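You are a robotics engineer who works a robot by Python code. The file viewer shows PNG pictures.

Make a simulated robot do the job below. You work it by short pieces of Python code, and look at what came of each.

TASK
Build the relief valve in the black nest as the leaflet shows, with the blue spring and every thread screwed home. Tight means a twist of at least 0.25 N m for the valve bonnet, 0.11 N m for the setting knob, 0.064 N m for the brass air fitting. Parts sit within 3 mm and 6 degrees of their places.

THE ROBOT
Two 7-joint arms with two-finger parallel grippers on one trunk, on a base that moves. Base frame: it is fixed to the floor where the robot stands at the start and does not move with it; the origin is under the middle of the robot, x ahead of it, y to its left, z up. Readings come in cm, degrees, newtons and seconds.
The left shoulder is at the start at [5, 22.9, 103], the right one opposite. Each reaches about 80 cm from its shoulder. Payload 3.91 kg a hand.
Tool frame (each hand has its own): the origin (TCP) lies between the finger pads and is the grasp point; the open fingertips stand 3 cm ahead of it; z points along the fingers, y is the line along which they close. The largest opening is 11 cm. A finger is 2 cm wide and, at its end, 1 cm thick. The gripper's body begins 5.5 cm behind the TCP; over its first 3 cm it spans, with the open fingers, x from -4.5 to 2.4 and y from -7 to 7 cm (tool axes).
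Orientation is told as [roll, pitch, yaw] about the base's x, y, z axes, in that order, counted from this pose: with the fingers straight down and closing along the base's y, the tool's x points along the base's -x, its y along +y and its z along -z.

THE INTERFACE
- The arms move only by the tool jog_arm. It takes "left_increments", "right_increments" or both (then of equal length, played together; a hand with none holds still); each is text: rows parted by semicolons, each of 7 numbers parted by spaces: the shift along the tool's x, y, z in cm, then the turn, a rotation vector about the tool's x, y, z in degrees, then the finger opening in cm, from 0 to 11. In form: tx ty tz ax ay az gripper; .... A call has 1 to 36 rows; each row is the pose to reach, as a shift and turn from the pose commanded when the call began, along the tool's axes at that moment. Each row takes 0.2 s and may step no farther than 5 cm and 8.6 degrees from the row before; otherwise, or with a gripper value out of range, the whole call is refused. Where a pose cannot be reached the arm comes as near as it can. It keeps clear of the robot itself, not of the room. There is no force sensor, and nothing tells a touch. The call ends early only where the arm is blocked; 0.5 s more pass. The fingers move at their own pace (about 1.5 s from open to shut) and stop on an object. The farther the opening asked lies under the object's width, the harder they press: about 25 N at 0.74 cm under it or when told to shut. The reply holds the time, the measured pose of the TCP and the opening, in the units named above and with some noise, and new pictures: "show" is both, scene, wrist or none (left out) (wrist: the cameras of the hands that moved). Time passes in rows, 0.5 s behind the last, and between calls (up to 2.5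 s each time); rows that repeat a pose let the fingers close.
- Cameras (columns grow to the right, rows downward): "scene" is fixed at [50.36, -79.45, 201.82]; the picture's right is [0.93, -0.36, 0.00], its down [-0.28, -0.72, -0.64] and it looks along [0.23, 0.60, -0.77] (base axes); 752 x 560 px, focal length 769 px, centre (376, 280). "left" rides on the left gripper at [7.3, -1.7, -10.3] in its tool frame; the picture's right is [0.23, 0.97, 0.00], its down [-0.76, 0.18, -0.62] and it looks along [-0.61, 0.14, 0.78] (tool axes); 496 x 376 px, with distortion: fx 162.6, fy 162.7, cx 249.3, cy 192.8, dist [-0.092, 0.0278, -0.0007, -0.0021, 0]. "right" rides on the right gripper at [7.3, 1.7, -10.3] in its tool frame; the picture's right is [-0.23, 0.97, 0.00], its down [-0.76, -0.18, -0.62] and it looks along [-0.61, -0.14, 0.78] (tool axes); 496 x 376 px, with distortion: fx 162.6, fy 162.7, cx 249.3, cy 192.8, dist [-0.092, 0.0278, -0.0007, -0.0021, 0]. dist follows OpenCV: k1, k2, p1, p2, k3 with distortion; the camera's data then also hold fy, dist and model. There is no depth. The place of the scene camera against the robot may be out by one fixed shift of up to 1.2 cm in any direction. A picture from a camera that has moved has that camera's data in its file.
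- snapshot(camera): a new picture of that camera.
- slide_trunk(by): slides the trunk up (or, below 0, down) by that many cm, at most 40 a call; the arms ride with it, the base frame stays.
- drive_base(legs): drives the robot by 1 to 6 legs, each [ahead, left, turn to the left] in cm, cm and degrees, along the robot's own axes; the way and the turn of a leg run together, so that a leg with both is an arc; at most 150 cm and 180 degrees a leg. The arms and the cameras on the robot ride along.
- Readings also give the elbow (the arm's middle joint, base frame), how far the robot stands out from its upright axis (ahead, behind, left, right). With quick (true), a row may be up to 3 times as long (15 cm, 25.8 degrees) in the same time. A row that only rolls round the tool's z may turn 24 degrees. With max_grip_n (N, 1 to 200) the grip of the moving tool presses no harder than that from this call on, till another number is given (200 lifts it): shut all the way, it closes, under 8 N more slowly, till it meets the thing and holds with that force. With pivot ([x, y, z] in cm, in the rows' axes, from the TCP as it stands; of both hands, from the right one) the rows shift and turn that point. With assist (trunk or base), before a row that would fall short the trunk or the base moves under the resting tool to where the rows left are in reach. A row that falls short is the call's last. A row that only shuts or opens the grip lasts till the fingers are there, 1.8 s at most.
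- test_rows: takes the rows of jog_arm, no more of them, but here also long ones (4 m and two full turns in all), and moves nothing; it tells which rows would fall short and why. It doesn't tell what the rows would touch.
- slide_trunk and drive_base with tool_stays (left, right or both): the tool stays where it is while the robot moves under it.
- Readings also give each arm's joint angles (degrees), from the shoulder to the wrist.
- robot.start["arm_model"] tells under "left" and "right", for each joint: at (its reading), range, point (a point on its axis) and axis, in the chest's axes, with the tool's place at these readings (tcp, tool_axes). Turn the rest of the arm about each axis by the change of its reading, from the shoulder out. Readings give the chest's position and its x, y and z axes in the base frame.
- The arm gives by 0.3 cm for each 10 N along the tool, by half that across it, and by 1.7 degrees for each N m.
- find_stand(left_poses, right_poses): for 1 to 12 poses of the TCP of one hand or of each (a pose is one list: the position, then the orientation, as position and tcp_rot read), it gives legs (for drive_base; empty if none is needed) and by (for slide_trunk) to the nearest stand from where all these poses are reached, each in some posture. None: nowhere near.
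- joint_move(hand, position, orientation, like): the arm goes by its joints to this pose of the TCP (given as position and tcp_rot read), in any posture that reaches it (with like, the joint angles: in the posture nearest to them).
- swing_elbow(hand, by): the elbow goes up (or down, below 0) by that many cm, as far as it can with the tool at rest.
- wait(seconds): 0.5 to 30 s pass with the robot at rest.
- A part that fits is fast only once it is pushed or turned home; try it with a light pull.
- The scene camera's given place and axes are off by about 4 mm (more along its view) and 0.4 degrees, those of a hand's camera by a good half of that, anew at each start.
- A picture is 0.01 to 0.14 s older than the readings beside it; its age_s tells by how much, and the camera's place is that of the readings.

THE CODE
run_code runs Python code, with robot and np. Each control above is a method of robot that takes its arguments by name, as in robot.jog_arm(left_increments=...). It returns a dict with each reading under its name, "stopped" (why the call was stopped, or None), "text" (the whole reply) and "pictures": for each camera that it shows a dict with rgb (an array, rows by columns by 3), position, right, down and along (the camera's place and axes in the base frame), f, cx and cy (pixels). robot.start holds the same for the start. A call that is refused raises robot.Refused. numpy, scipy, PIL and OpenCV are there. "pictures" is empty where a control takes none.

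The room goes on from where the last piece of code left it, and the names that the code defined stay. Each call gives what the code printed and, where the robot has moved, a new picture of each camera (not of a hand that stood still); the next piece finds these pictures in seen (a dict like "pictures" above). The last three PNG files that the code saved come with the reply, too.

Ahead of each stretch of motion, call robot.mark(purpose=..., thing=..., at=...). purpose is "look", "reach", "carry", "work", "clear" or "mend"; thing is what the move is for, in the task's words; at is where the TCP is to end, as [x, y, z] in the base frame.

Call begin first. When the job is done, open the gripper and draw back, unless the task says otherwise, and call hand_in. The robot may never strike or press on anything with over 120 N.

Request:
begin()

```text
The code runs in /workdir/runs/start0.
clock: 0.0
left_position: [45.98, 13.81, 119.48]
left_tcp_rot: [0.0, 0.0, 0.0]
left_opening: 11.01
left_joint angles: [137.1, 19.1, -102.7, 59.4, -52.4, 115.2, -136.2]
left_elbow: [25.79, 31.13, 124.41]
right_position: [38.28, -16.26, 112.41]
right_tcp_rot: [0.2, 0.0, -0.1]
right_opening: 10.99
right_joint angles: [123.9, 37.4, -81.0, 94.6, -57.9, 115.2, -113.1]
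right_elbow: [26.41, -40.29, 117.41]
trunk travel left (down, up): [-25.0, 25.3]
robot x, y, heading: [-0.08, -0.06, 0.0]
stands out: [50.8, 29.5, 38.1, 46.7]
chest position: [0.04, -0.03, 103.05]
chest axes: [[1.0, 0.0, 0.0], [0.0, 1.0, 0.0], [0.0, 0.0, 1.0]]
at 0 s; pictures: scene, right, left
```

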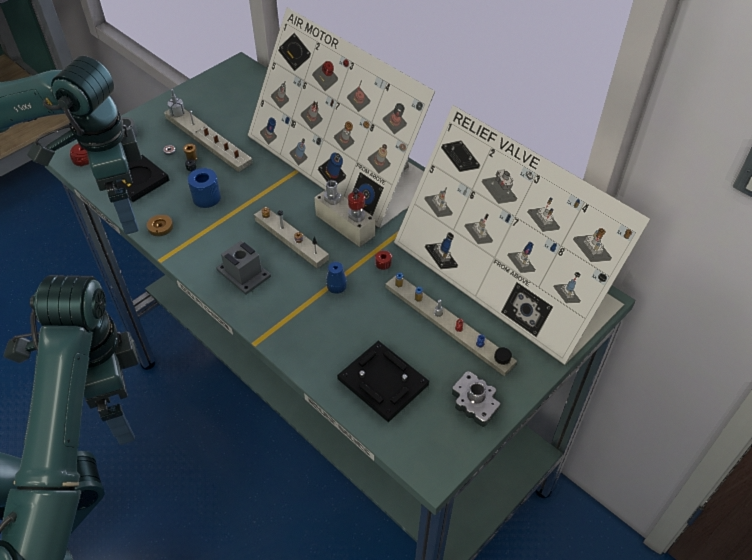

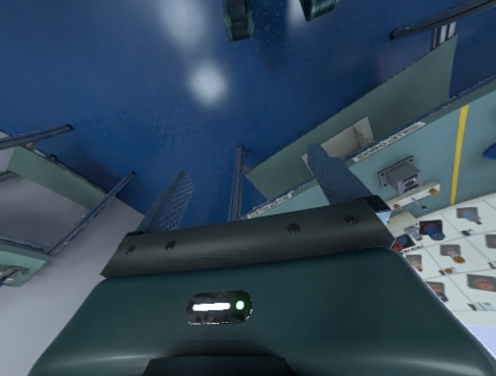

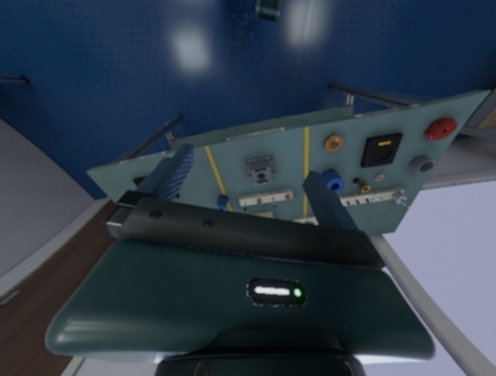

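```python
from PIL import Image
import cv2, json
print(robot.start.keys())
for k,v in robot.start.items():
    if k not in('pictures','text'): print(k, v)
p=robot.start['pictures']
for c in p: print(c,{k:v for k,v in p[c].items() if k!='rgb'})
def crop(img,x0,y0,x1,y1,s,name):
    im=Image.fromarray(img[y0:y1,x0:x1]).resize((int((x1-x0)*s),int((y1-y0)*s)),Image.LANCZOS); im.save(name)
sc=p['scene']['rgb']
crop(sc,385,95,665,375,4,'a.png')
crop(sc,310,230,550,440,5,'b.png')
```

```text
dict_keys(['stopped', 'text', 'clock', 'left_position', 'left_tcp_rot', 'left_opening', 'left_joint angles', 'left_elbow', 'right_position', 'right_tcp_rot', 'right_opening', 'right_joint angles', 'right_elbow', 'trunk travel left (down, up)', 'robot x, y, heading', 'stands out', 'chest position', 'chest axes', 'pictures', 'arm_model'])
stopped None
clock 0.0
left_position [45.98, 13.81, 119.48]
left_tcp_rot [0.0, 0.0, 0.0]
left_opening 11.01
left_joint angles [137.1, 19.1, -102.7, 59.4, -52.4, 115.2, -136.2]
left_elbow [25.79, 31.13, 124.41]
right_position [38.28, -16.26, 112.41]
right_tcp_rot [0.2, 0.0, -0.1]
right_opening 10.99
right_joint angles [123.9, 37.4, -81.0, 94.6, -57.9, 115.2, -113.1]
right_elbow [26.41, -40.29, 117.41]
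trunk travel left (down, up) [-25.0, 25.3]
robot x, y, heading [-0.08, -0.06, 0.0]
stands out [50.8, 29.5, 38.1, 46.7]
chest position [0.04, -0.03, 103.05]
chest axes [[1.0, 0.0, 0.0], [0.0, 1.0, 0.0], [0.0, 0.0, 1.0]]
arm_model {'left': {'at': [137.13, 19.11, -102.66, 59.37, -52.41, 115.16, -136.17], 'range': [[-66.0, 170.0], [-23.0, 147.0], [-147.0, 147.0], [2.0, 144.0], [-164.0, 164.0], [-115.0, 115.0], [-172.0, 172.0]], 'point': [[5.0, 16.46, 0.0], [5.0, 22.9, 0.0], [10.98, 25.95, 6.44], [25.69, 31.21, 21.64], [32.67, 26.7, 26.83], [45.99, 13.92, 35.52], [46.0, 13.92, 30.02]], 'axis': [[0.0, -1.0, 0.0], [-0.7329, 0.0, 0.6804], [-0.6429, -0.3274, -0.6925], [0.6662, 0.207, -0.7164], [-0.6528, 0.6265, -0.426], [0.6922, 0.7217, 0.0007], [-0.0012, 0.0001, 1.0]], 'slides': [False, False, False, False, False, False, False], 'tcp': [46.01, 13.91, 16.52], 'tool_axes': [[-1.0, -0.0004, -0.0012], [-0.0004, 1.0, -0.0001], [0.0012, -0.0001, -1.0]]}, 'right': {'at': [123.92, 37.37, -81.04, 94.57, -57.92, 115.16, -113.06], 'range': [[-66.0, 170.0], [-23.0, 147.0], [-147.0, 147.0], [2.0, 144.0], [-164.0, 164.0], [-115.0, 115.0], [-172.0, 172.0]], 'point': [[5.0, -16.46, 0.0], [5.0, -22.9, 0.0], [11.13, -28.54, 4.12], [26.27, -40.14, 14.68], [31.07, -33.25, 19.73], [38.35, -16.3, 28.44], [38.34, -16.29, 22.94]], 'axis': [[0.0, -1.0, 0.0], [0.558, 0.0, -0.8298], [0.6595, -0.6069, 0.4435], [-0.6296, -0.1238, 0.767], [0.3567, 0.831, 0.4269], [-0.9192, 0.3938, 0.0014], [-0.0005, 0.0023, -1.0]], 'slides': [False, False, False, False, False, False, False], 'tcp': [38.34, -16.25, 9.44], 'tool_axes': [[-1.0, 0.0024, 0.0005], [0.0024, 1.0, 0.0023], [-0.0005, 0.0023, -1.0]]}}
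scene {'position': array([ 50.36, -79.45, 201.82]), 'right': array([ 0.933 , -0.3599,  0.    ]), 'down': array([-0.277 , -0.7181, -0.6384]), 'along': array([ 0.2298,  0.5957, -0.7697]), 'f': 769.3, 'cx': 376.0, 'cy': 280.0, 'age_s': 0.088}
right {'position': array([ 31.05, -14.57, 122.63]), 'right': array([0.2288, 0.9735, 0.0024]), 'down': array([ 0.7622, -0.1807,  0.6217]), 'along': array([ 0.6055, -0.1403, -0.7833]), 'f': 162.6, 'cx': 249.3, 'cy': 192.8, 'fy': 162.7, 'dist': array([-0.092 ,  0.0278, -0.0007, -0.0021,  0.    ]), 'model': 'radial', 'age_s': 0.049}
left {'position': array([ 38.8 ,  12.19, 129.68]), 'right': array([-2.282e-01,  9.736e-01, -5.000e-04]), 'down': array([0.7607, 0.1786, 0.6241]), 'along': array([ 0.6076,  0.1421, -0.7814]), 'f': 162.6, 'cx': 249.3, 'cy': 192.8, 'fy': 162.7, 'dist': array([-0.092 ,  0.0278, -0.0007, -0.0021,  0.    ]), 'model': 'radial', 'age_s': 0.03}
at 0 s; pictures: a.png, b.png
```

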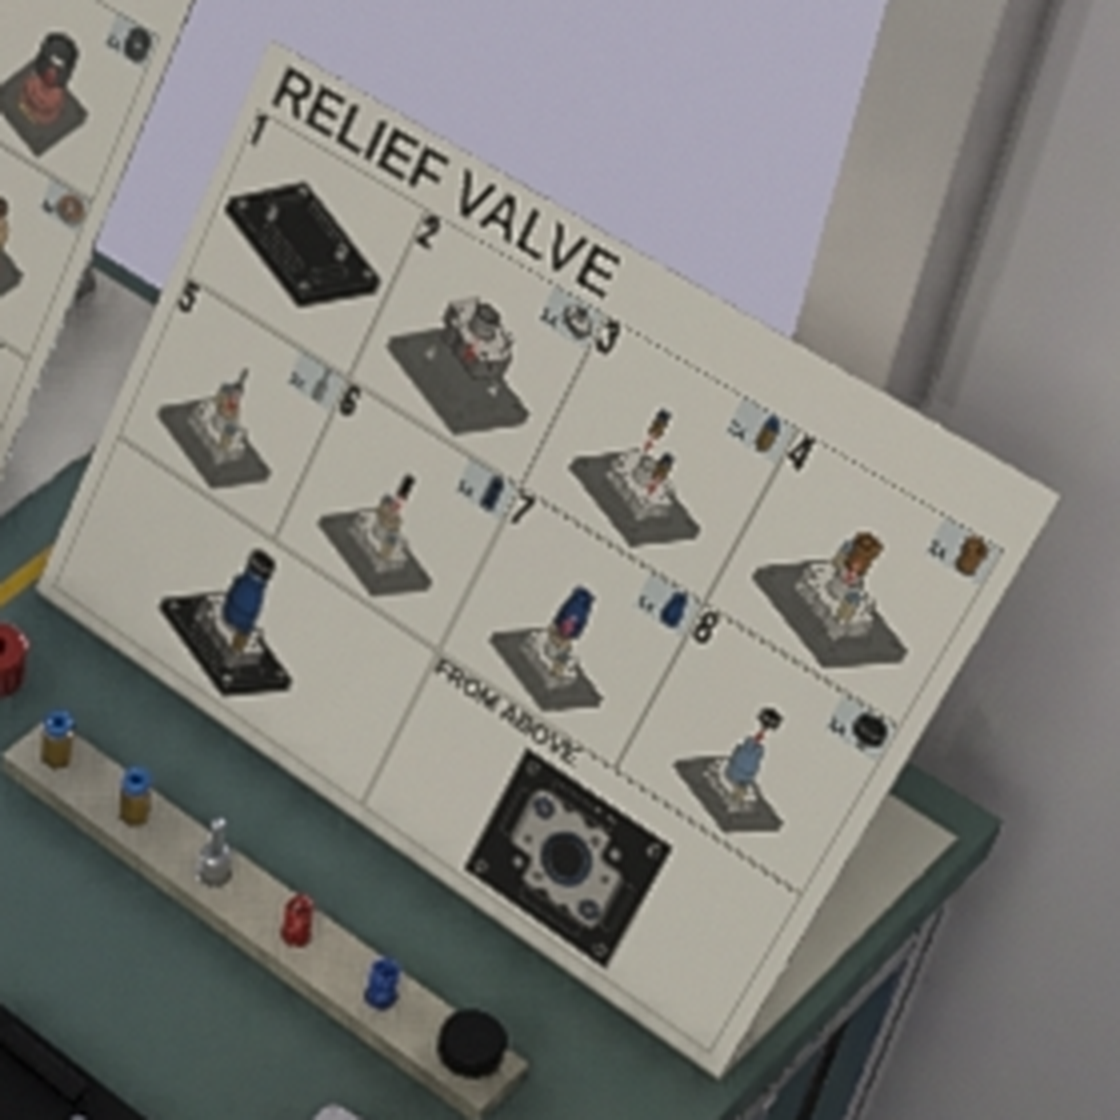

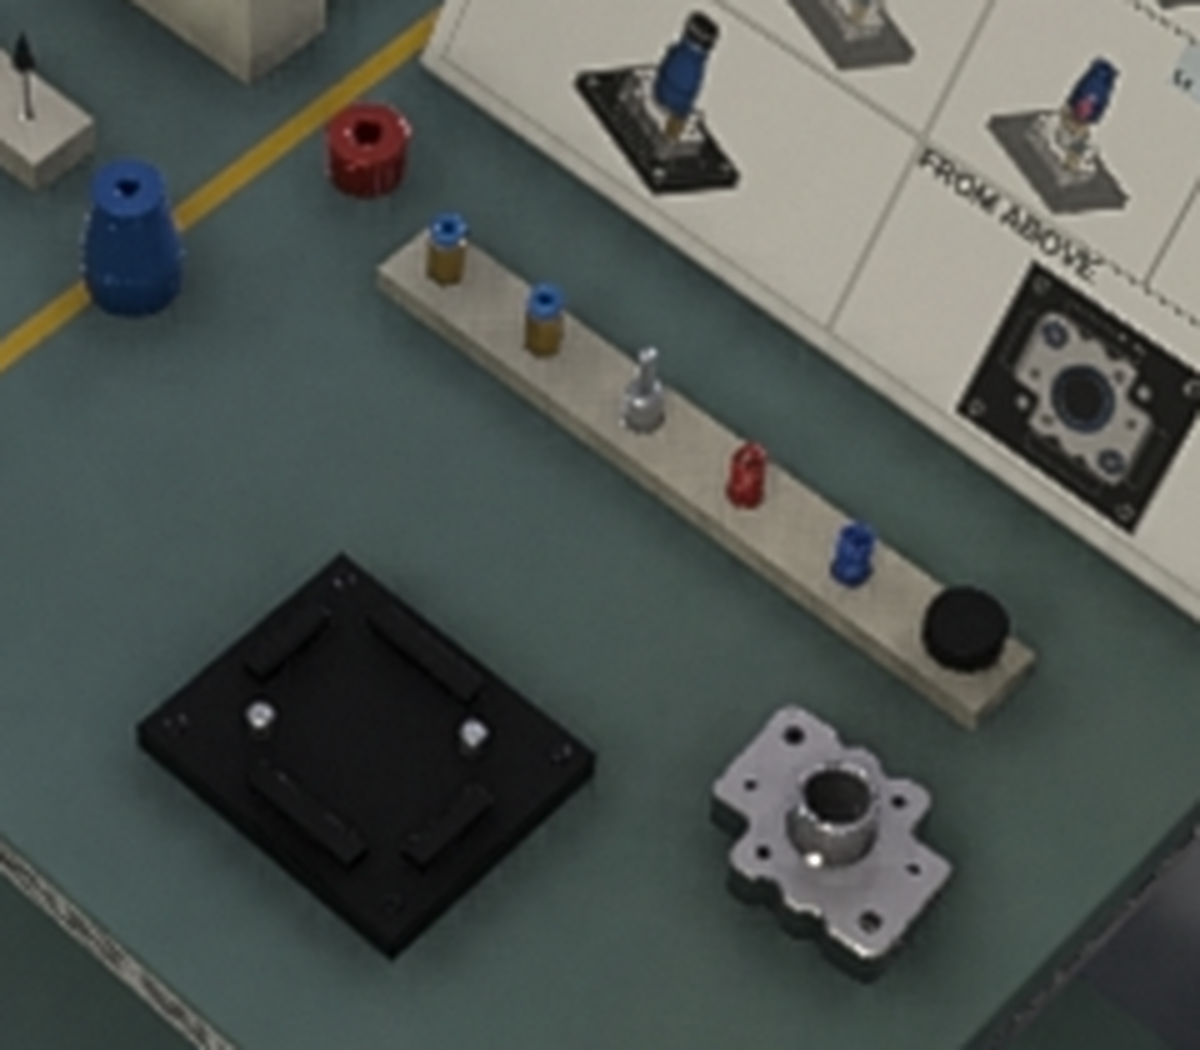

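```python
def snap(cam,n=1):
    acc=None
    for i in range(n):
        r=robot.snapshot(camera=cam)
        pic=r['pictures'][cam]
        acc=pic['rgb'].astype(np.float32) if acc is None else acc+pic['rgb']
    pic=dict(pic); pic['rgb']=np.clip(acc/n+0.5,0,255).astype(np.uint8); pic['f32']=acc/n
    return pic
S0=snap('scene',12)
sc=S0['rgb']
crop(sc,200,150,420,310,6,'a.png')
crop(sc,40,80,270,260,5,'b.png')
crop(sc,235,0,445,230,5,'c.png')
print(robot.snapshot(camera='scene')['text'])
```

```text
taken
at 0 s; pictures: a.png, b.png, c.png
```

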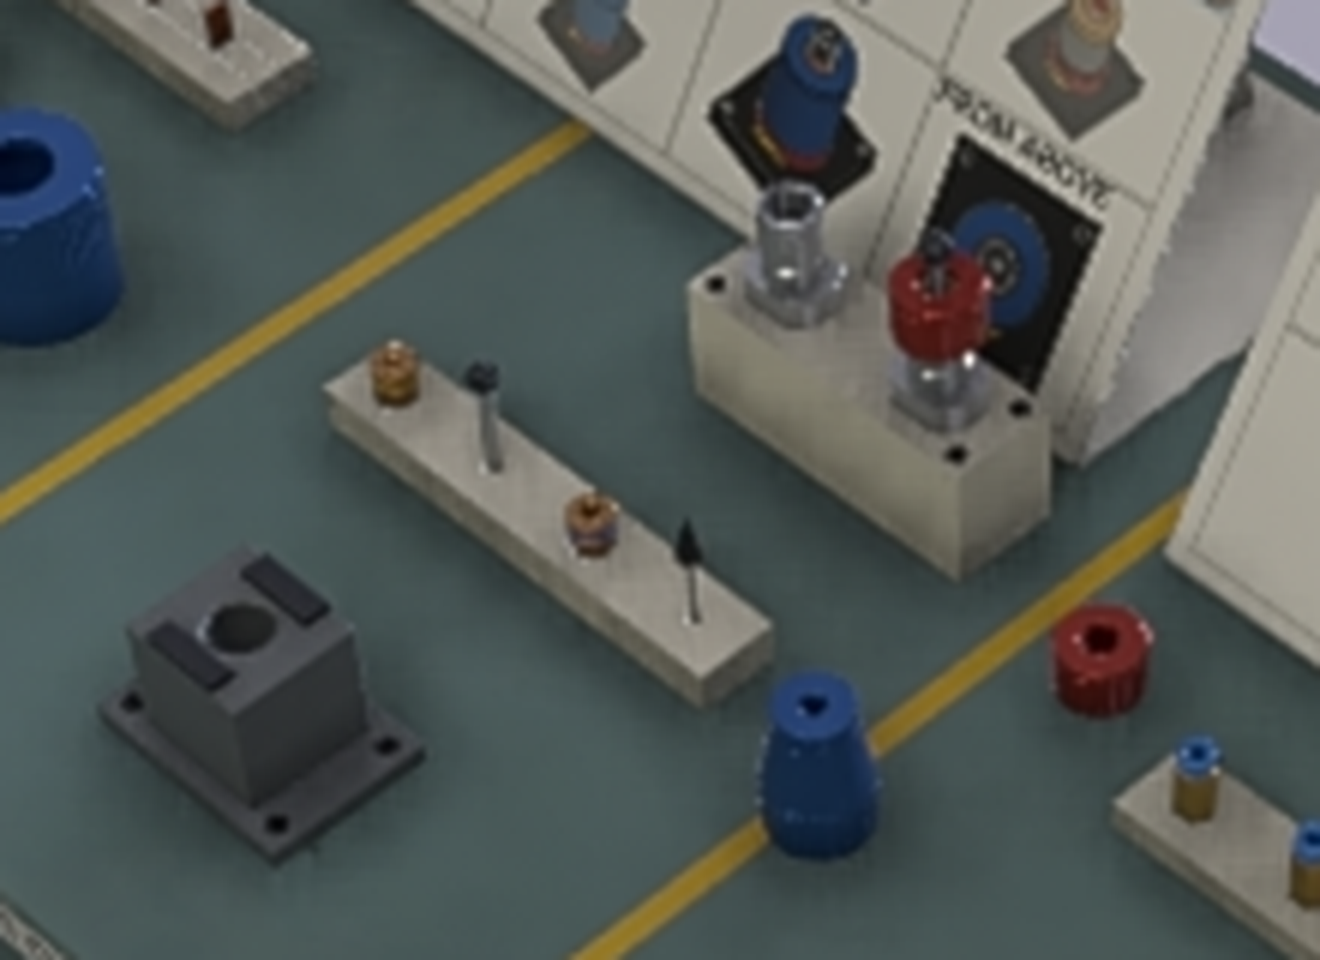

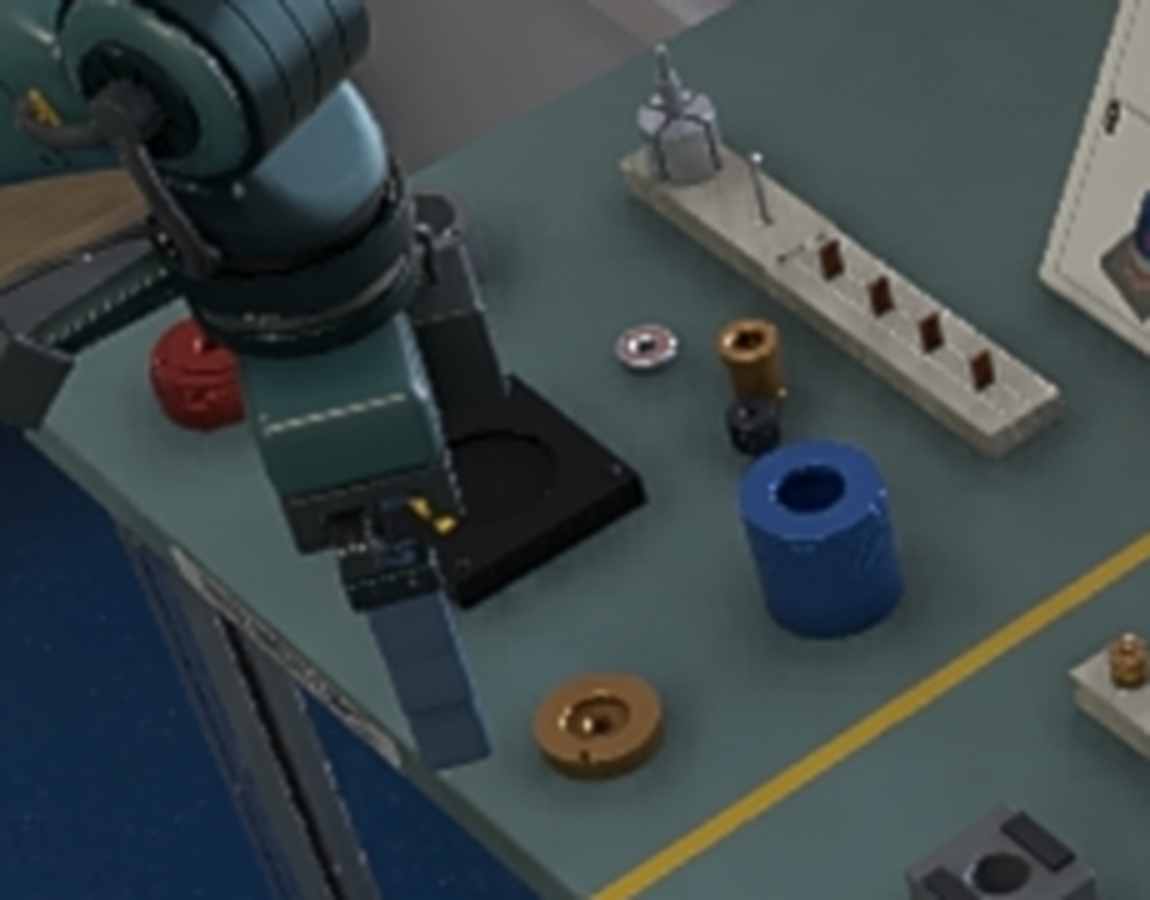

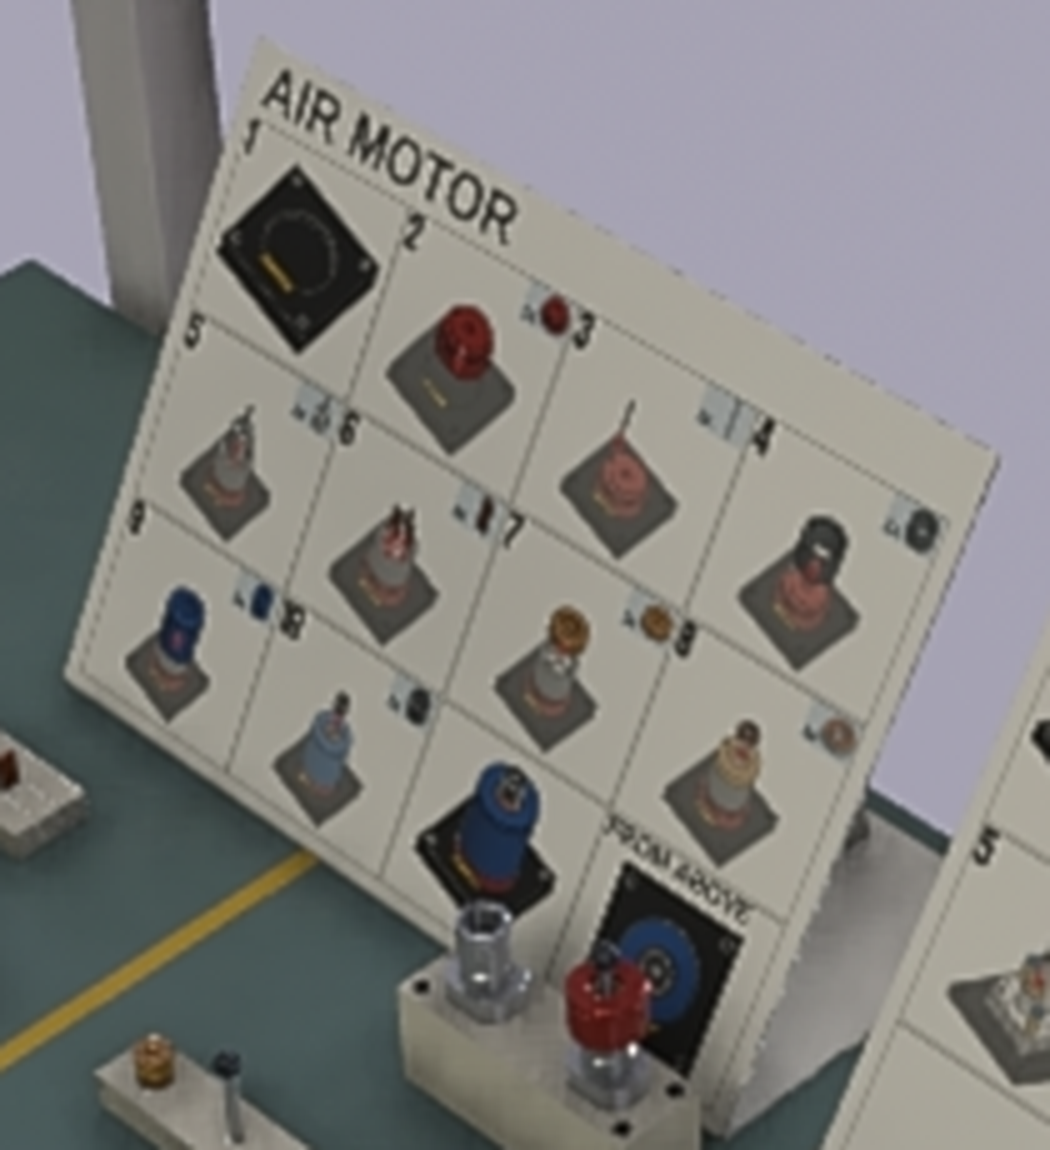

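```python
S0=snap('scene',24); sc=S0['rgb']
src=np.float32([[385+272/4,95+42/4],[385+1058/4,95+497/4],[385+720/4,95+1078/4],[385+38/4,95+592/4]])-0.5
W,H=1600,1250
M=cv2.getPerspectiveTransform(src,np.float32([[0,0],[W,0],[W,H],[0,H]]))
w=cv2.warpPerspective(S0['f32'],M,(W,H),flags=cv2.INTER_LANCZOS4)
b=cv2.GaussianBlur(w,(0,0),5); w=np.clip(w+0.8*(w-b),0,255)
Image.fromarray(w.astype(np.uint8)).save('a.png')
crop(sc,495,275,560,345,14,'b.png')
crop(sc,440,360,510,432,14,'c.png')
```

```text
at 0 s; pictures: a.png, b.png, c.png
```

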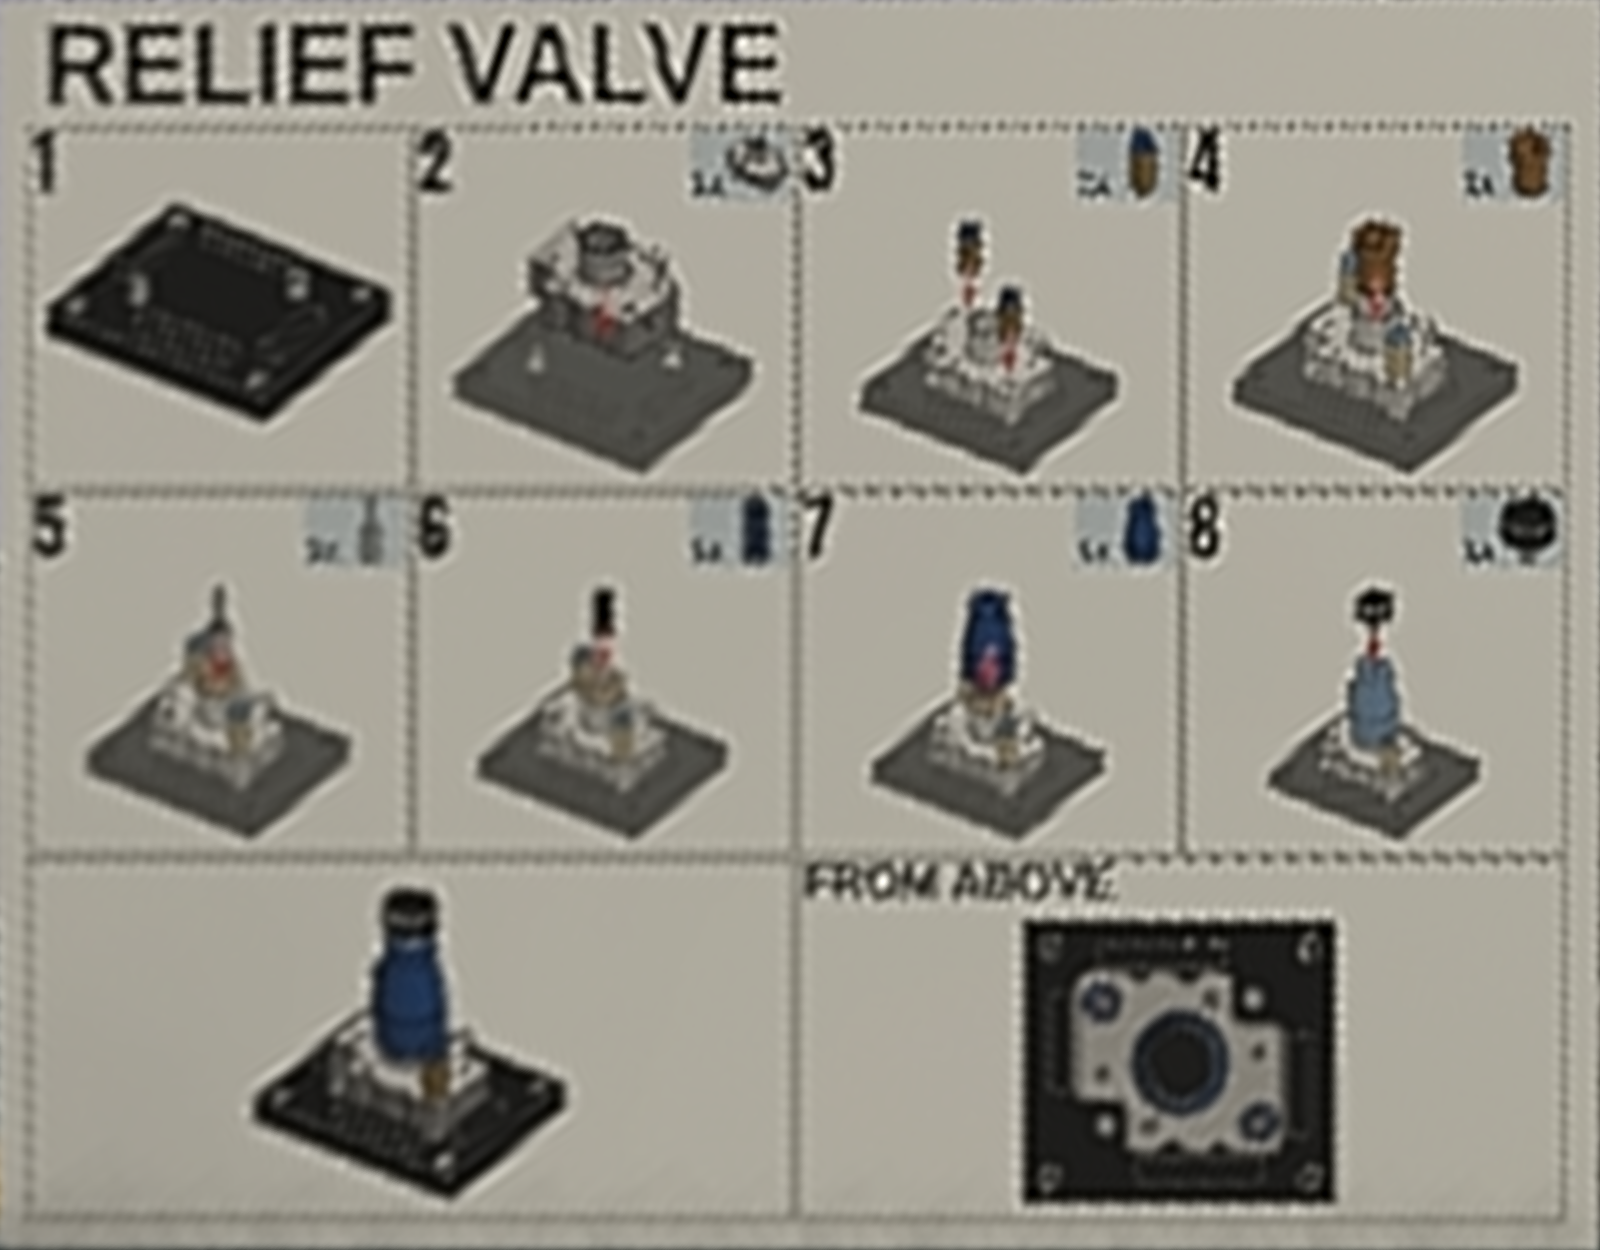

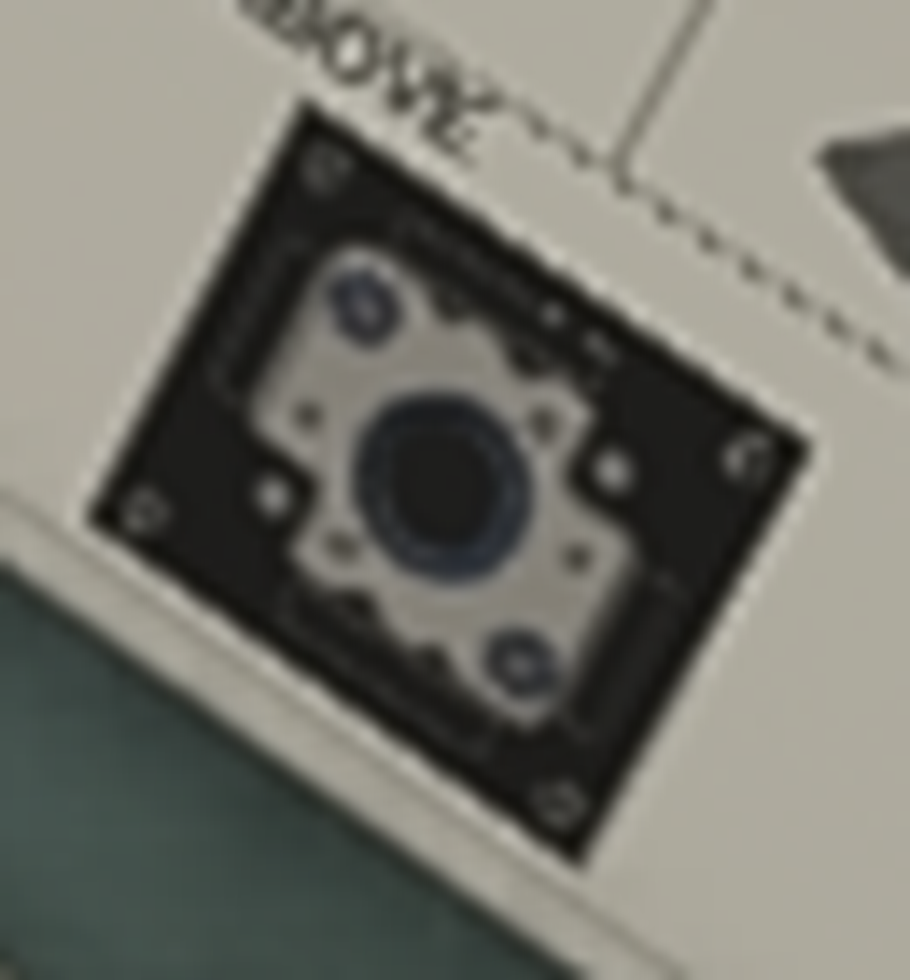

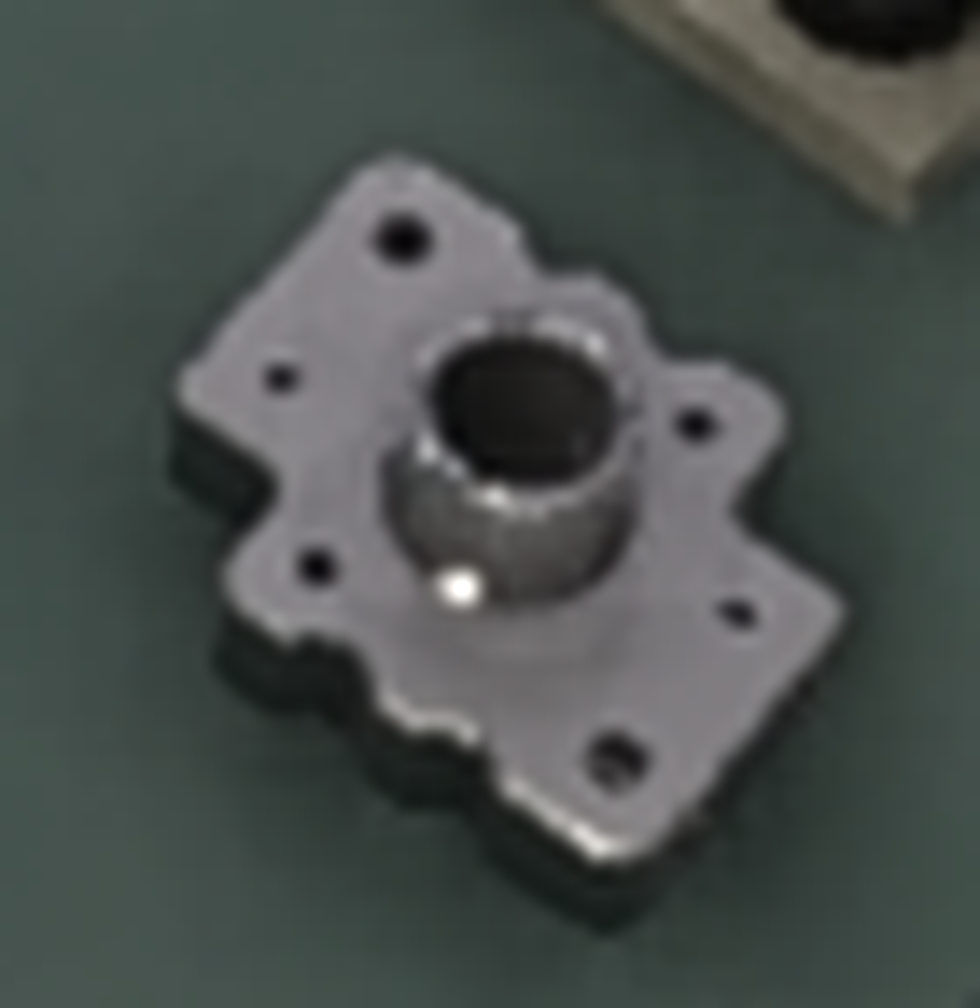

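```python
from scipy.spatial.transform import Rotation as Rot
from scipy.optimize import least_squares
np.set_printoptions(precision=2,suppress=True,linewidth=150)
def camR(p):
    R=np.array([p['right'],p['down'],p['along']],float)
    u,s,vt=np.linalg.svd(R); return u@vt
def ray(p,u,v):
    if 'dist' in p:
        K=np.array([[p['f'],0,p['cx']],[0,p['fy'],p['cy']],[0,0,1.]])
        xy=cv2.undistortPointsIter(np.array([[[u,v]]],float),K,np.array(p['dist'],float),None,None,(cv2.TERM_CRITERIA_COUNT|cv2.TERM_CRITERIA_EPS,50,1e-9))[0,0]
    else: xy=np.array([(u-p['cx'])/p['f'],(v-p['cy'])/p['f']])
    d=camR(p).T@np.array([xy[0],xy[1],1.]); return np.array(p['position'],float),d/np.linalg.norm(d)
def proj(p,X):
    X=np.atleast_2d(np.array(X,float)); c=(X-p['position'])@camR(p).T
    x=c[:,0]/c[:,2]; y=c[:,1]/c[:,2]
    if 'dist' in p:
        k1,k2,p1,p2,k3=p['dist']; r2=x*x+y*y; k=1+k1*r2+k2*r2*r2+k3*r2**3
        x,y=x*k+2*p1*x*y+p2*(r2+2*x*x), y*k+p1*(r2+2*y*y)+2*p2*x*y
        return np.stack([p['f']*x+p['cx'],p['fy']*y+p['cy']],1)
    return np.stack([p['f']*x+p['cx'],p['f']*y+p['cy']],1)
def onz(p,u,v,z):
    o,d=ray(p,u,v); return o+d*(z-o[2])/d[2]
def tri(*obs):
    A=np.zeros((3,3));b=np.zeros(3);L=[]
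    for p,u,v in obs:
        o,d=ray(p,u,v); P=np.eye(3)-np.outer(d,d); A+=P;b+=P@o;L.append((o,P))
    X=np.linalg.solve(A,b); return X,[round(float(np.linalg.norm(P@(X-o))),2) for o,P in L]
from PIL import ImageDraw
def zoom(pic,x0,y0,x1,y1,s,name,pts=None,gain=1,gamma=1,grid=10,lines=None):
    img=pic['f32'] if 'f32' in pic else pic['rgb'].astype(np.float32)
    img=255*(np.clip(img*gain/255,0,1)**gamma)
    c=cv2.resize(img[y0:y1,x0:x1].astype(np.float32),None,fx=s,fy=s,interpolation=cv2.INTER_CUBIC)
    im=Image.fromarray(np.clip(c,0,255).astype(np.uint8)); d=ImageDraw.Draw(im)
    T=lambda u,v:((u-x0+0.5)*s,(v-y0+0.5)*s)
    if grid:
        for u in range((x0//grid+1)*grid,x1,grid):
            a=T(u,0)[0]; d.line([a,0,a,6],fill=(255,255,0)); d.text((a-8,7),str(u),fill=(255,255,0))
        for v in range((y0//grid+1)*grid,y1,grid):
            a=T(0,v)[1]; d.line([0,a,6,a],fill=(255,255,0)); d.text((8,a-5),str(v),fill=(255,255,0))
    if pts is not None:
        for u,v in pts:
            a,b=T(u,v); d.line([a-4,b,a+4,b],fill=(0,255,0)); d.line([a,b-4,a,b+4],fill=(0,255,0))
    if lines is not None:
        for l in lines: d.line([T(u,v) for u,v in l],fill=(255,0,255))
    im.save(name)
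L0=snap('left',16); R0=snap('right',16)
zoom(L0,190,90,490,240,5,'a.png')
zoom(R0,330,90,496,300,6,'b.png')
```

```text
at 0 s; pictures: a.png, b.png
```

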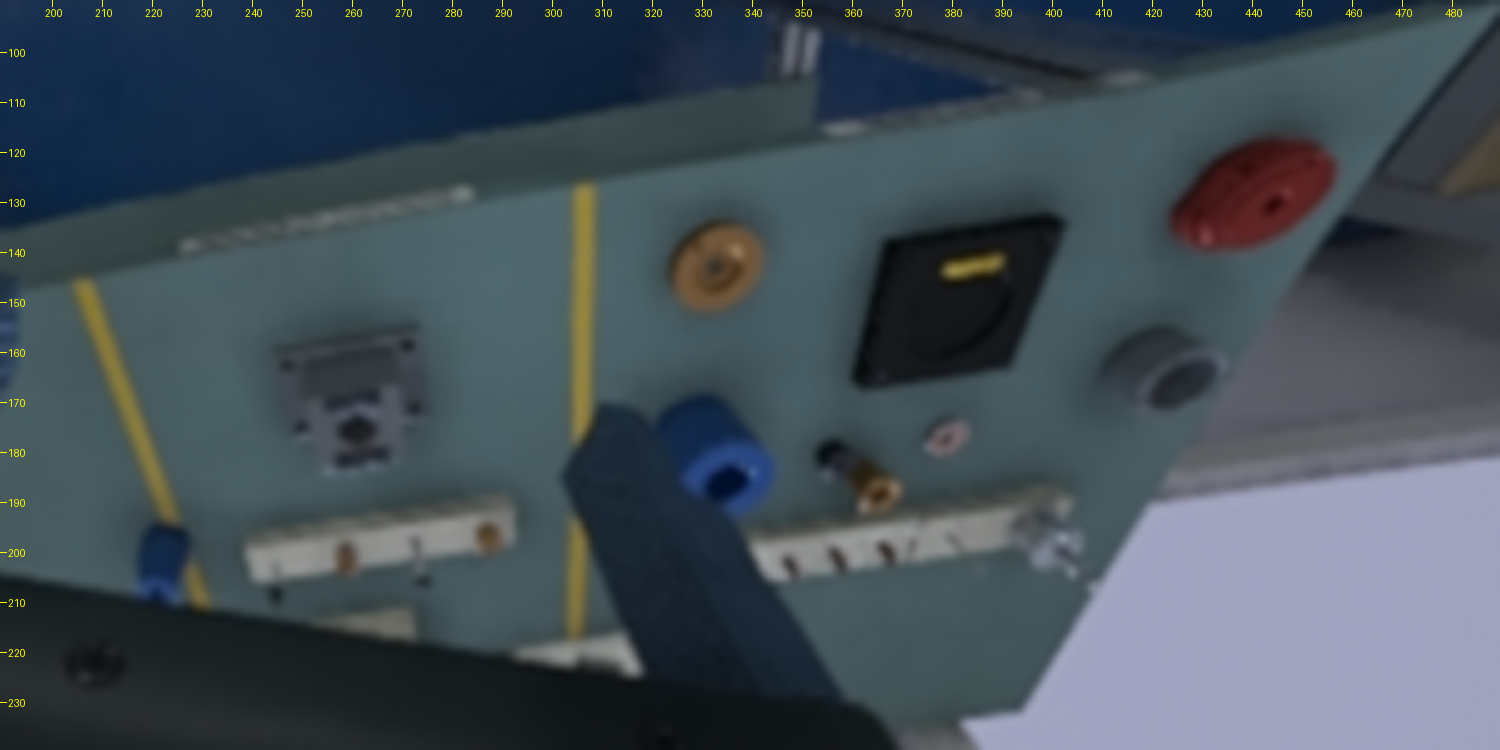

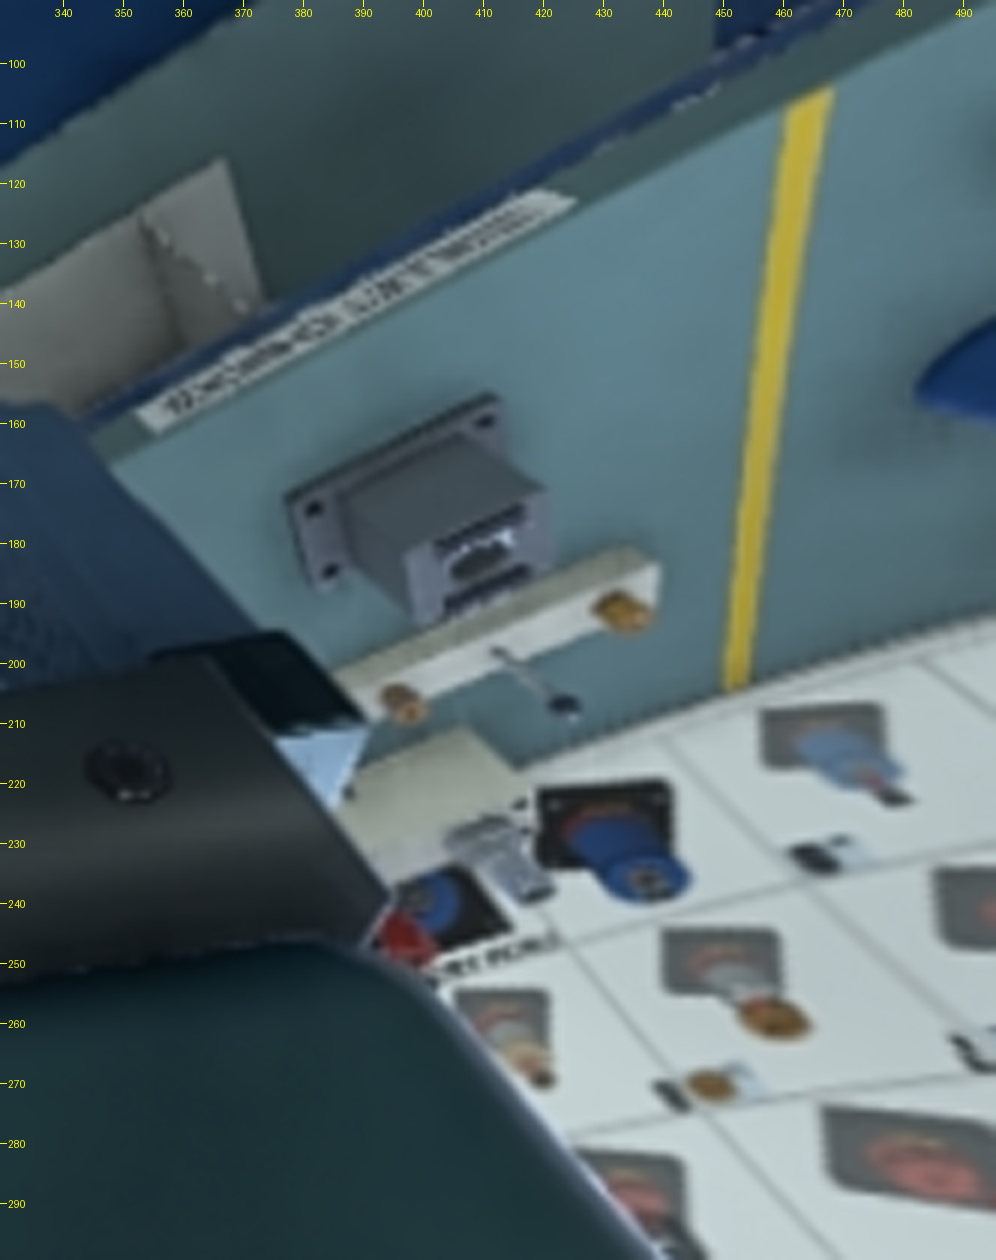

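```python
zoom(S0,140,200,300,360,7,'a.png',gamma=0.8)
zoom(S0,325,325,515,435,7,'b.png',gamma=0.55)
zoom(S0,315,240,525,380,6,'c.png',gamma=0.8)
```

```text
at 0 s; pictures: a.png, b.png, c.png
```

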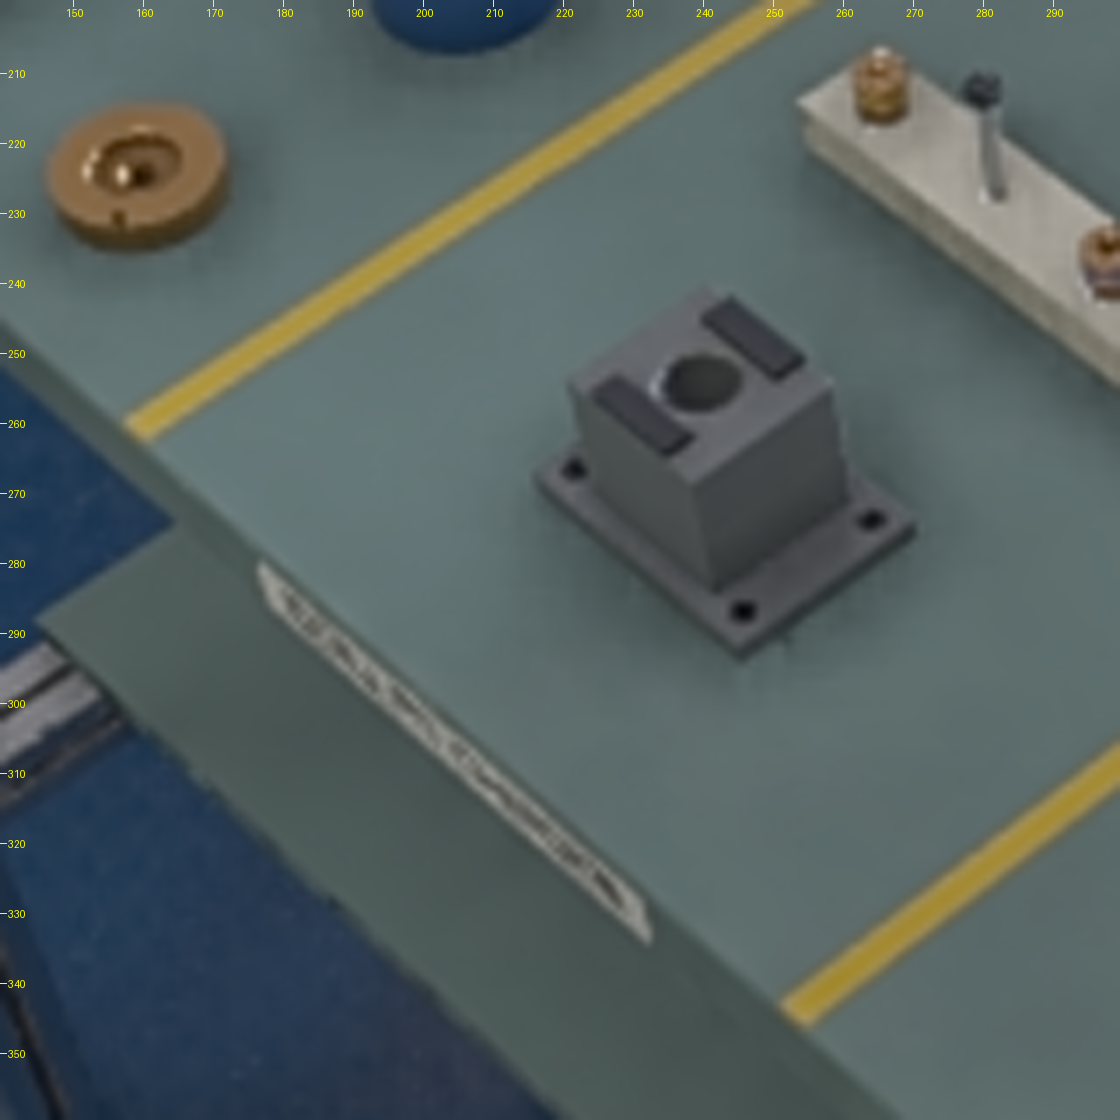

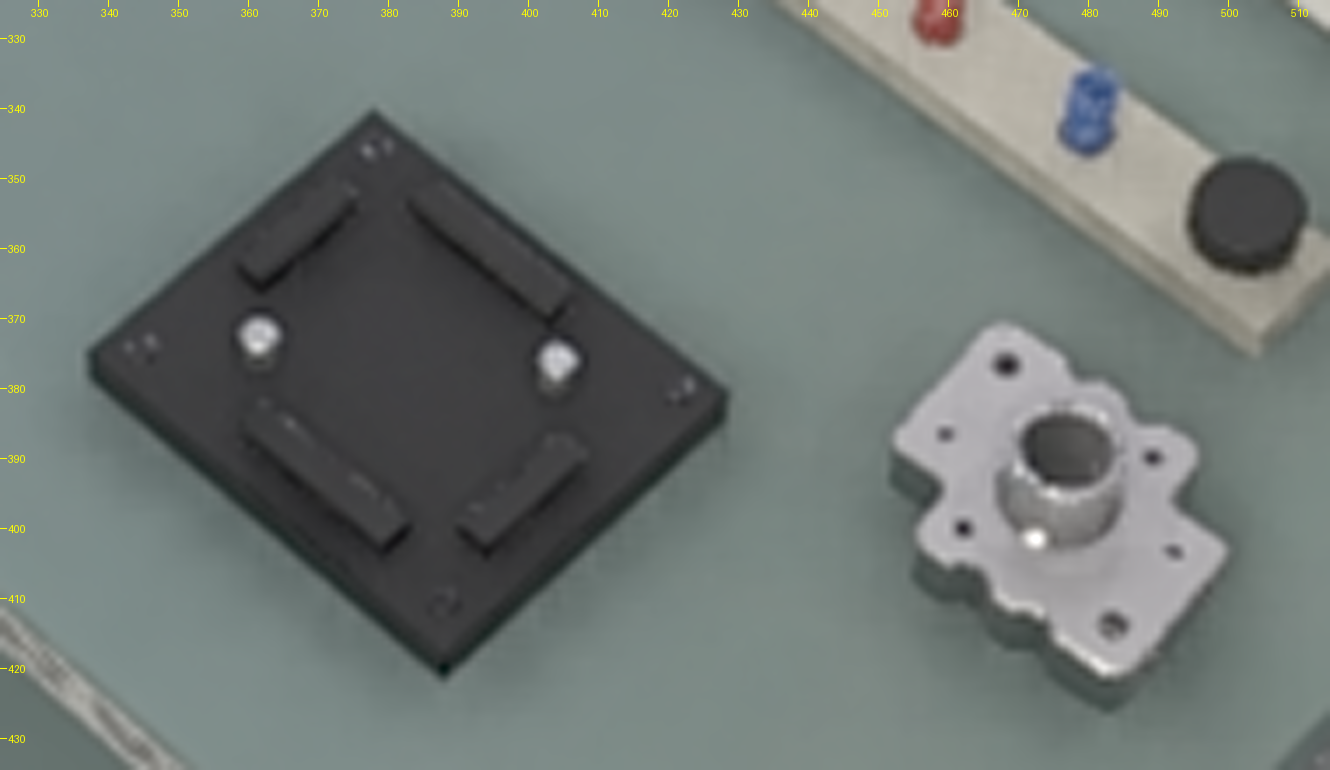

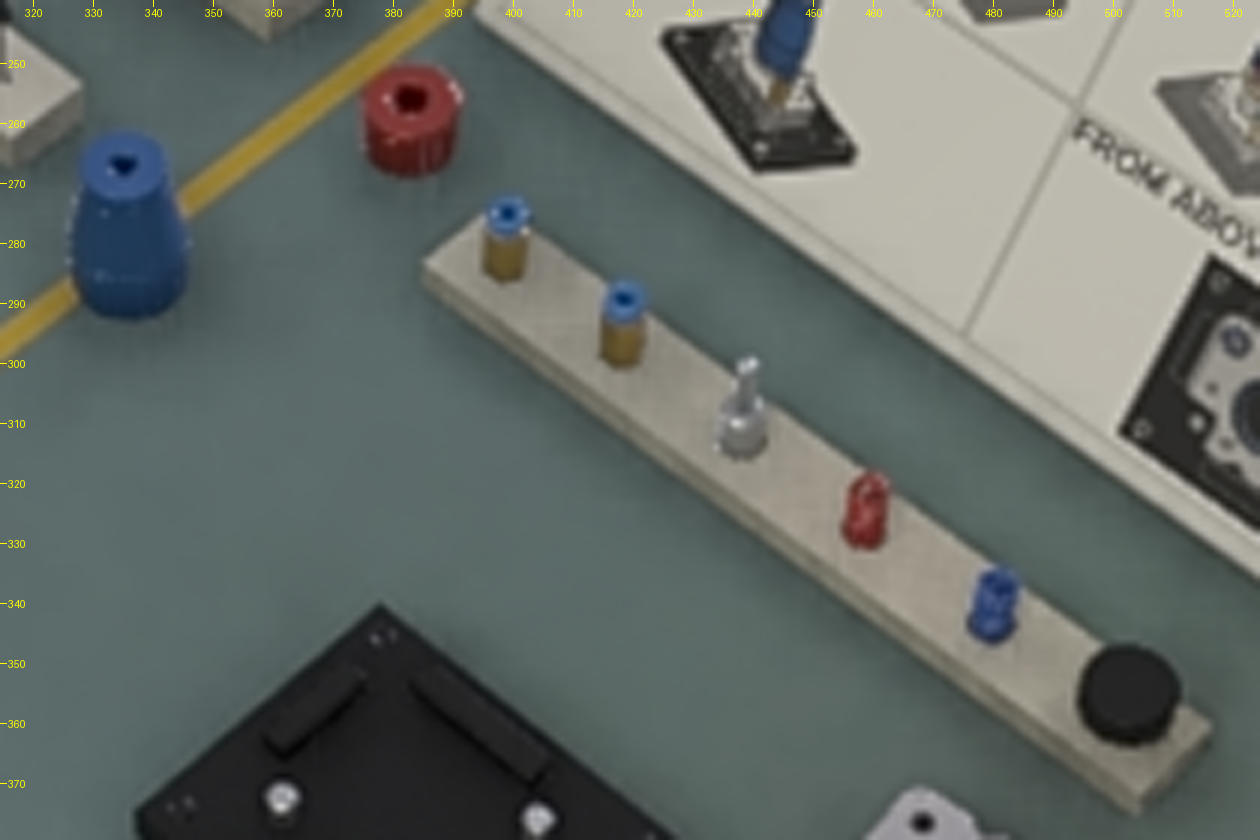

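```python
print('tapeL',tri((S0,158.7,261),(L0,306.5,126.3),(R0,464.3,105.5)), tri((L0,306.5,126.3),(R0,464.3,105.5)))
print('tapeR',tri((S0,252.8,344.5),(L0,206,145.6)))
print('h1',tri((S0,221.5,266.5),(L0,271,158.3),(R0,410.3,159.5)),tri((L0,271,158.3),(R0,410.3,159.5)))
print('h2',tri((S0,245.5,286.7),(L0,246.8,162.3),(R0,381.8,174.2)),tri((L0,246.8,162.3),(R0,381.8,174.2)))
print('h3',tri((S0,263.8,273.7),(L0,249.7,174.8),(R0,384.3,184.4)),tri((L0,249.7,174.8),(R0,384.3,184.4)))
print('bush top',tri((S0,189.3,147.7),(L0,365,188)))
print('bonnet top',tri((S0,335,266.6),(L0,221,209.5)))
```

```text
tapeL (array([46.85, 29.41, 86.4 ]), [0.74, 0.5, 0.65]) (array([47.55, 30.23, 84.87]), [0.09, 0.09])
tapeR (array([58.69,  4.26, 85.91]), [0.33, 0.33])
h1 (array([57.82, 22.97, 87.01]), [0.55, 0.33, 0.64]) (array([58.72, 23.53, 85.58]), [0.08, 0.08])
h2 (array([60.85, 16.42, 86.96]), [0.47, 0.28, 0.62]) (array([61.79, 16.77, 85.61]), [0.03, 0.03])
h3 (array([64.96, 18.31, 86.86]), [0.5, 0.21, 0.64]) (array([65.95, 18.67, 85.52]), [0.0, 0.0])
bush top (array([58.68, 53.8 , 91.97]), [0.65, 0.65])
bonnet top (array([77.23, 11.67, 91.68]), [0.03, 0.03])
at 0 s; pictures: none, as the robot has not moved
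```

```python
Z=86.0
pts={'tableFR':(436,505,0),'tableBR':(635,301,0),'tableFL':(47,163,0),'tableBL':(242,53,0),'tapeL':(158.7,261,0),'tapeR':(252.8,344.5,0),
'nestA':(377.8,340.2,1.2),'nestB':(428.5,380.5,1.2),'nestC':(387.7,418.5,1.2),'nestD':(337,375,1.2),'pin1':(361.3,372.3,3),'pin2':(404,375.8,3),
'port1':(468.2,376.5,2),'port2':(483.5,413.8,2),'boss':(477,388.8,4.5),
'fit1':(398.8,275,4),'fit2':(418.4,289.4,4),'poppet':(439,300.5,5),'red':(459.5,320.5,4),'blue':(480.7,336.5,4),'knob':(502.7,354,4),'bonnet':(335,266.6,6.5),'bush':(189.3,147.7,5),'blacknut':(190.5,162,2),'bluehous':(203,178,7),
'leafBL':(394.5,243,0),'leafBR':(565,364.5,0),'rackA':(384.7,283.2,1.2),'rackB':(504,372.5,1.2),'rackC':(516.7,360.7,1.2)}
for k,(u,v,h) in pts.items(): print(k,onz(S0,u,v,Z+h))
```

```text
tableFR [ 77.19 -36.15  86.  ]
tableBR [129.28 -12.52  86.  ]
tableFL [28.47 68.43 86.  ]
tableBL [80.05 93.94 86.  ]
tapeL [46.22 30.4  86.  ]
tapeR [58.4   3.99 86.  ]
nestA [79.77 -4.13 87.2 ]
nestB [ 84.93 -15.32  87.2 ]
nestC [ 75.51 -19.73  87.2 ]
nestD [70.39 -8.5  87.2 ]
pin1 [ 74.18 -10.61  89.  ]
pin2 [ 80.82 -13.93  89.  ]
port1 [ 91.46 -17.51  88.  ]
port2 [ 90.68 -25.11  88.  ]
boss [ 90.89 -21.61  90.5 ]
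fit1 [88.23  6.68 90.  ]
fit2 [90.32  2.1  90.  ]
poppet [92.45 -2.39 91.  ]
red [94.41 -7.23 90.  ]
blue [ 96.43 -11.81  90.  ]
knob [ 98.36 -16.58  90.  ]
bonnet [77.   10.96 92.5 ]
bush [58.92 55.99 91.  ]
blacknut [58.37 54.84 88.  ]
bluehous [59.37 43.15 93.  ]
leafBL [91.98 17.96 86.  ]
leafBR [109.47 -20.37  86.  ]
rackA [85.86  7.9  87.2 ]
rackB [ 97.99 -18.59  87.2 ]
rackC [101.24 -17.18  87.2 ]
at 0 s; pictures: none, as the robot has not moved
```

```python
zoom(R0,150,0,496,230,4,'a.png',gamma=0.6,grid=20)
zoom(L0,60,0,400,220,4,'b.png',gamma=0.6,grid=20)
zoom(S0,0,240,600,560,2,'c.png',gamma=0.6,grid=40)
for n,(p,u,v) in {'Rw1':(R0,238,40),'Rw2':(R0,312,20),'Lw':(L0,267,20)}.items():
    print(n,onz(p,u,v,0),onz(p,u,v,8))
print('wheel',tri((R0,312,20),(L0,267,20)))
print('shelf corner',tri((S0,144.5,288),(L0,352.5,105)))
N=np.array([77.6,-11.9]); th=np.radians(25); U=np.array([np.cos(th),np.sin(th)]); V=np.array([-np.sin(th),np.cos(th)])
uv=lambda X:np.array([(X[:2]-N)@U,(X[:2]-N)@V])
print(uv(tri((S0,144.5,288),(L0,352.5,105))[0]))
```

```text
Rw1 [ 15.87 -17.14   0.  ] [ 16.86 -16.97   8.  ]
Rw2 [16.86 24.49  0.  ] [17.79 21.94  8.  ]
Lw [13.68 16.96  0.  ] [15.23 16.66  8.  ]
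wheel (array([19.58, 15.79, 27.82]), [0.52, 0.52])
shelf corner (array([39.63, 68.38, 37.41]), [0.73, 0.73])
[-0.48 88.81]
at 0 s; pictures: a.png, b.png, c.png
```

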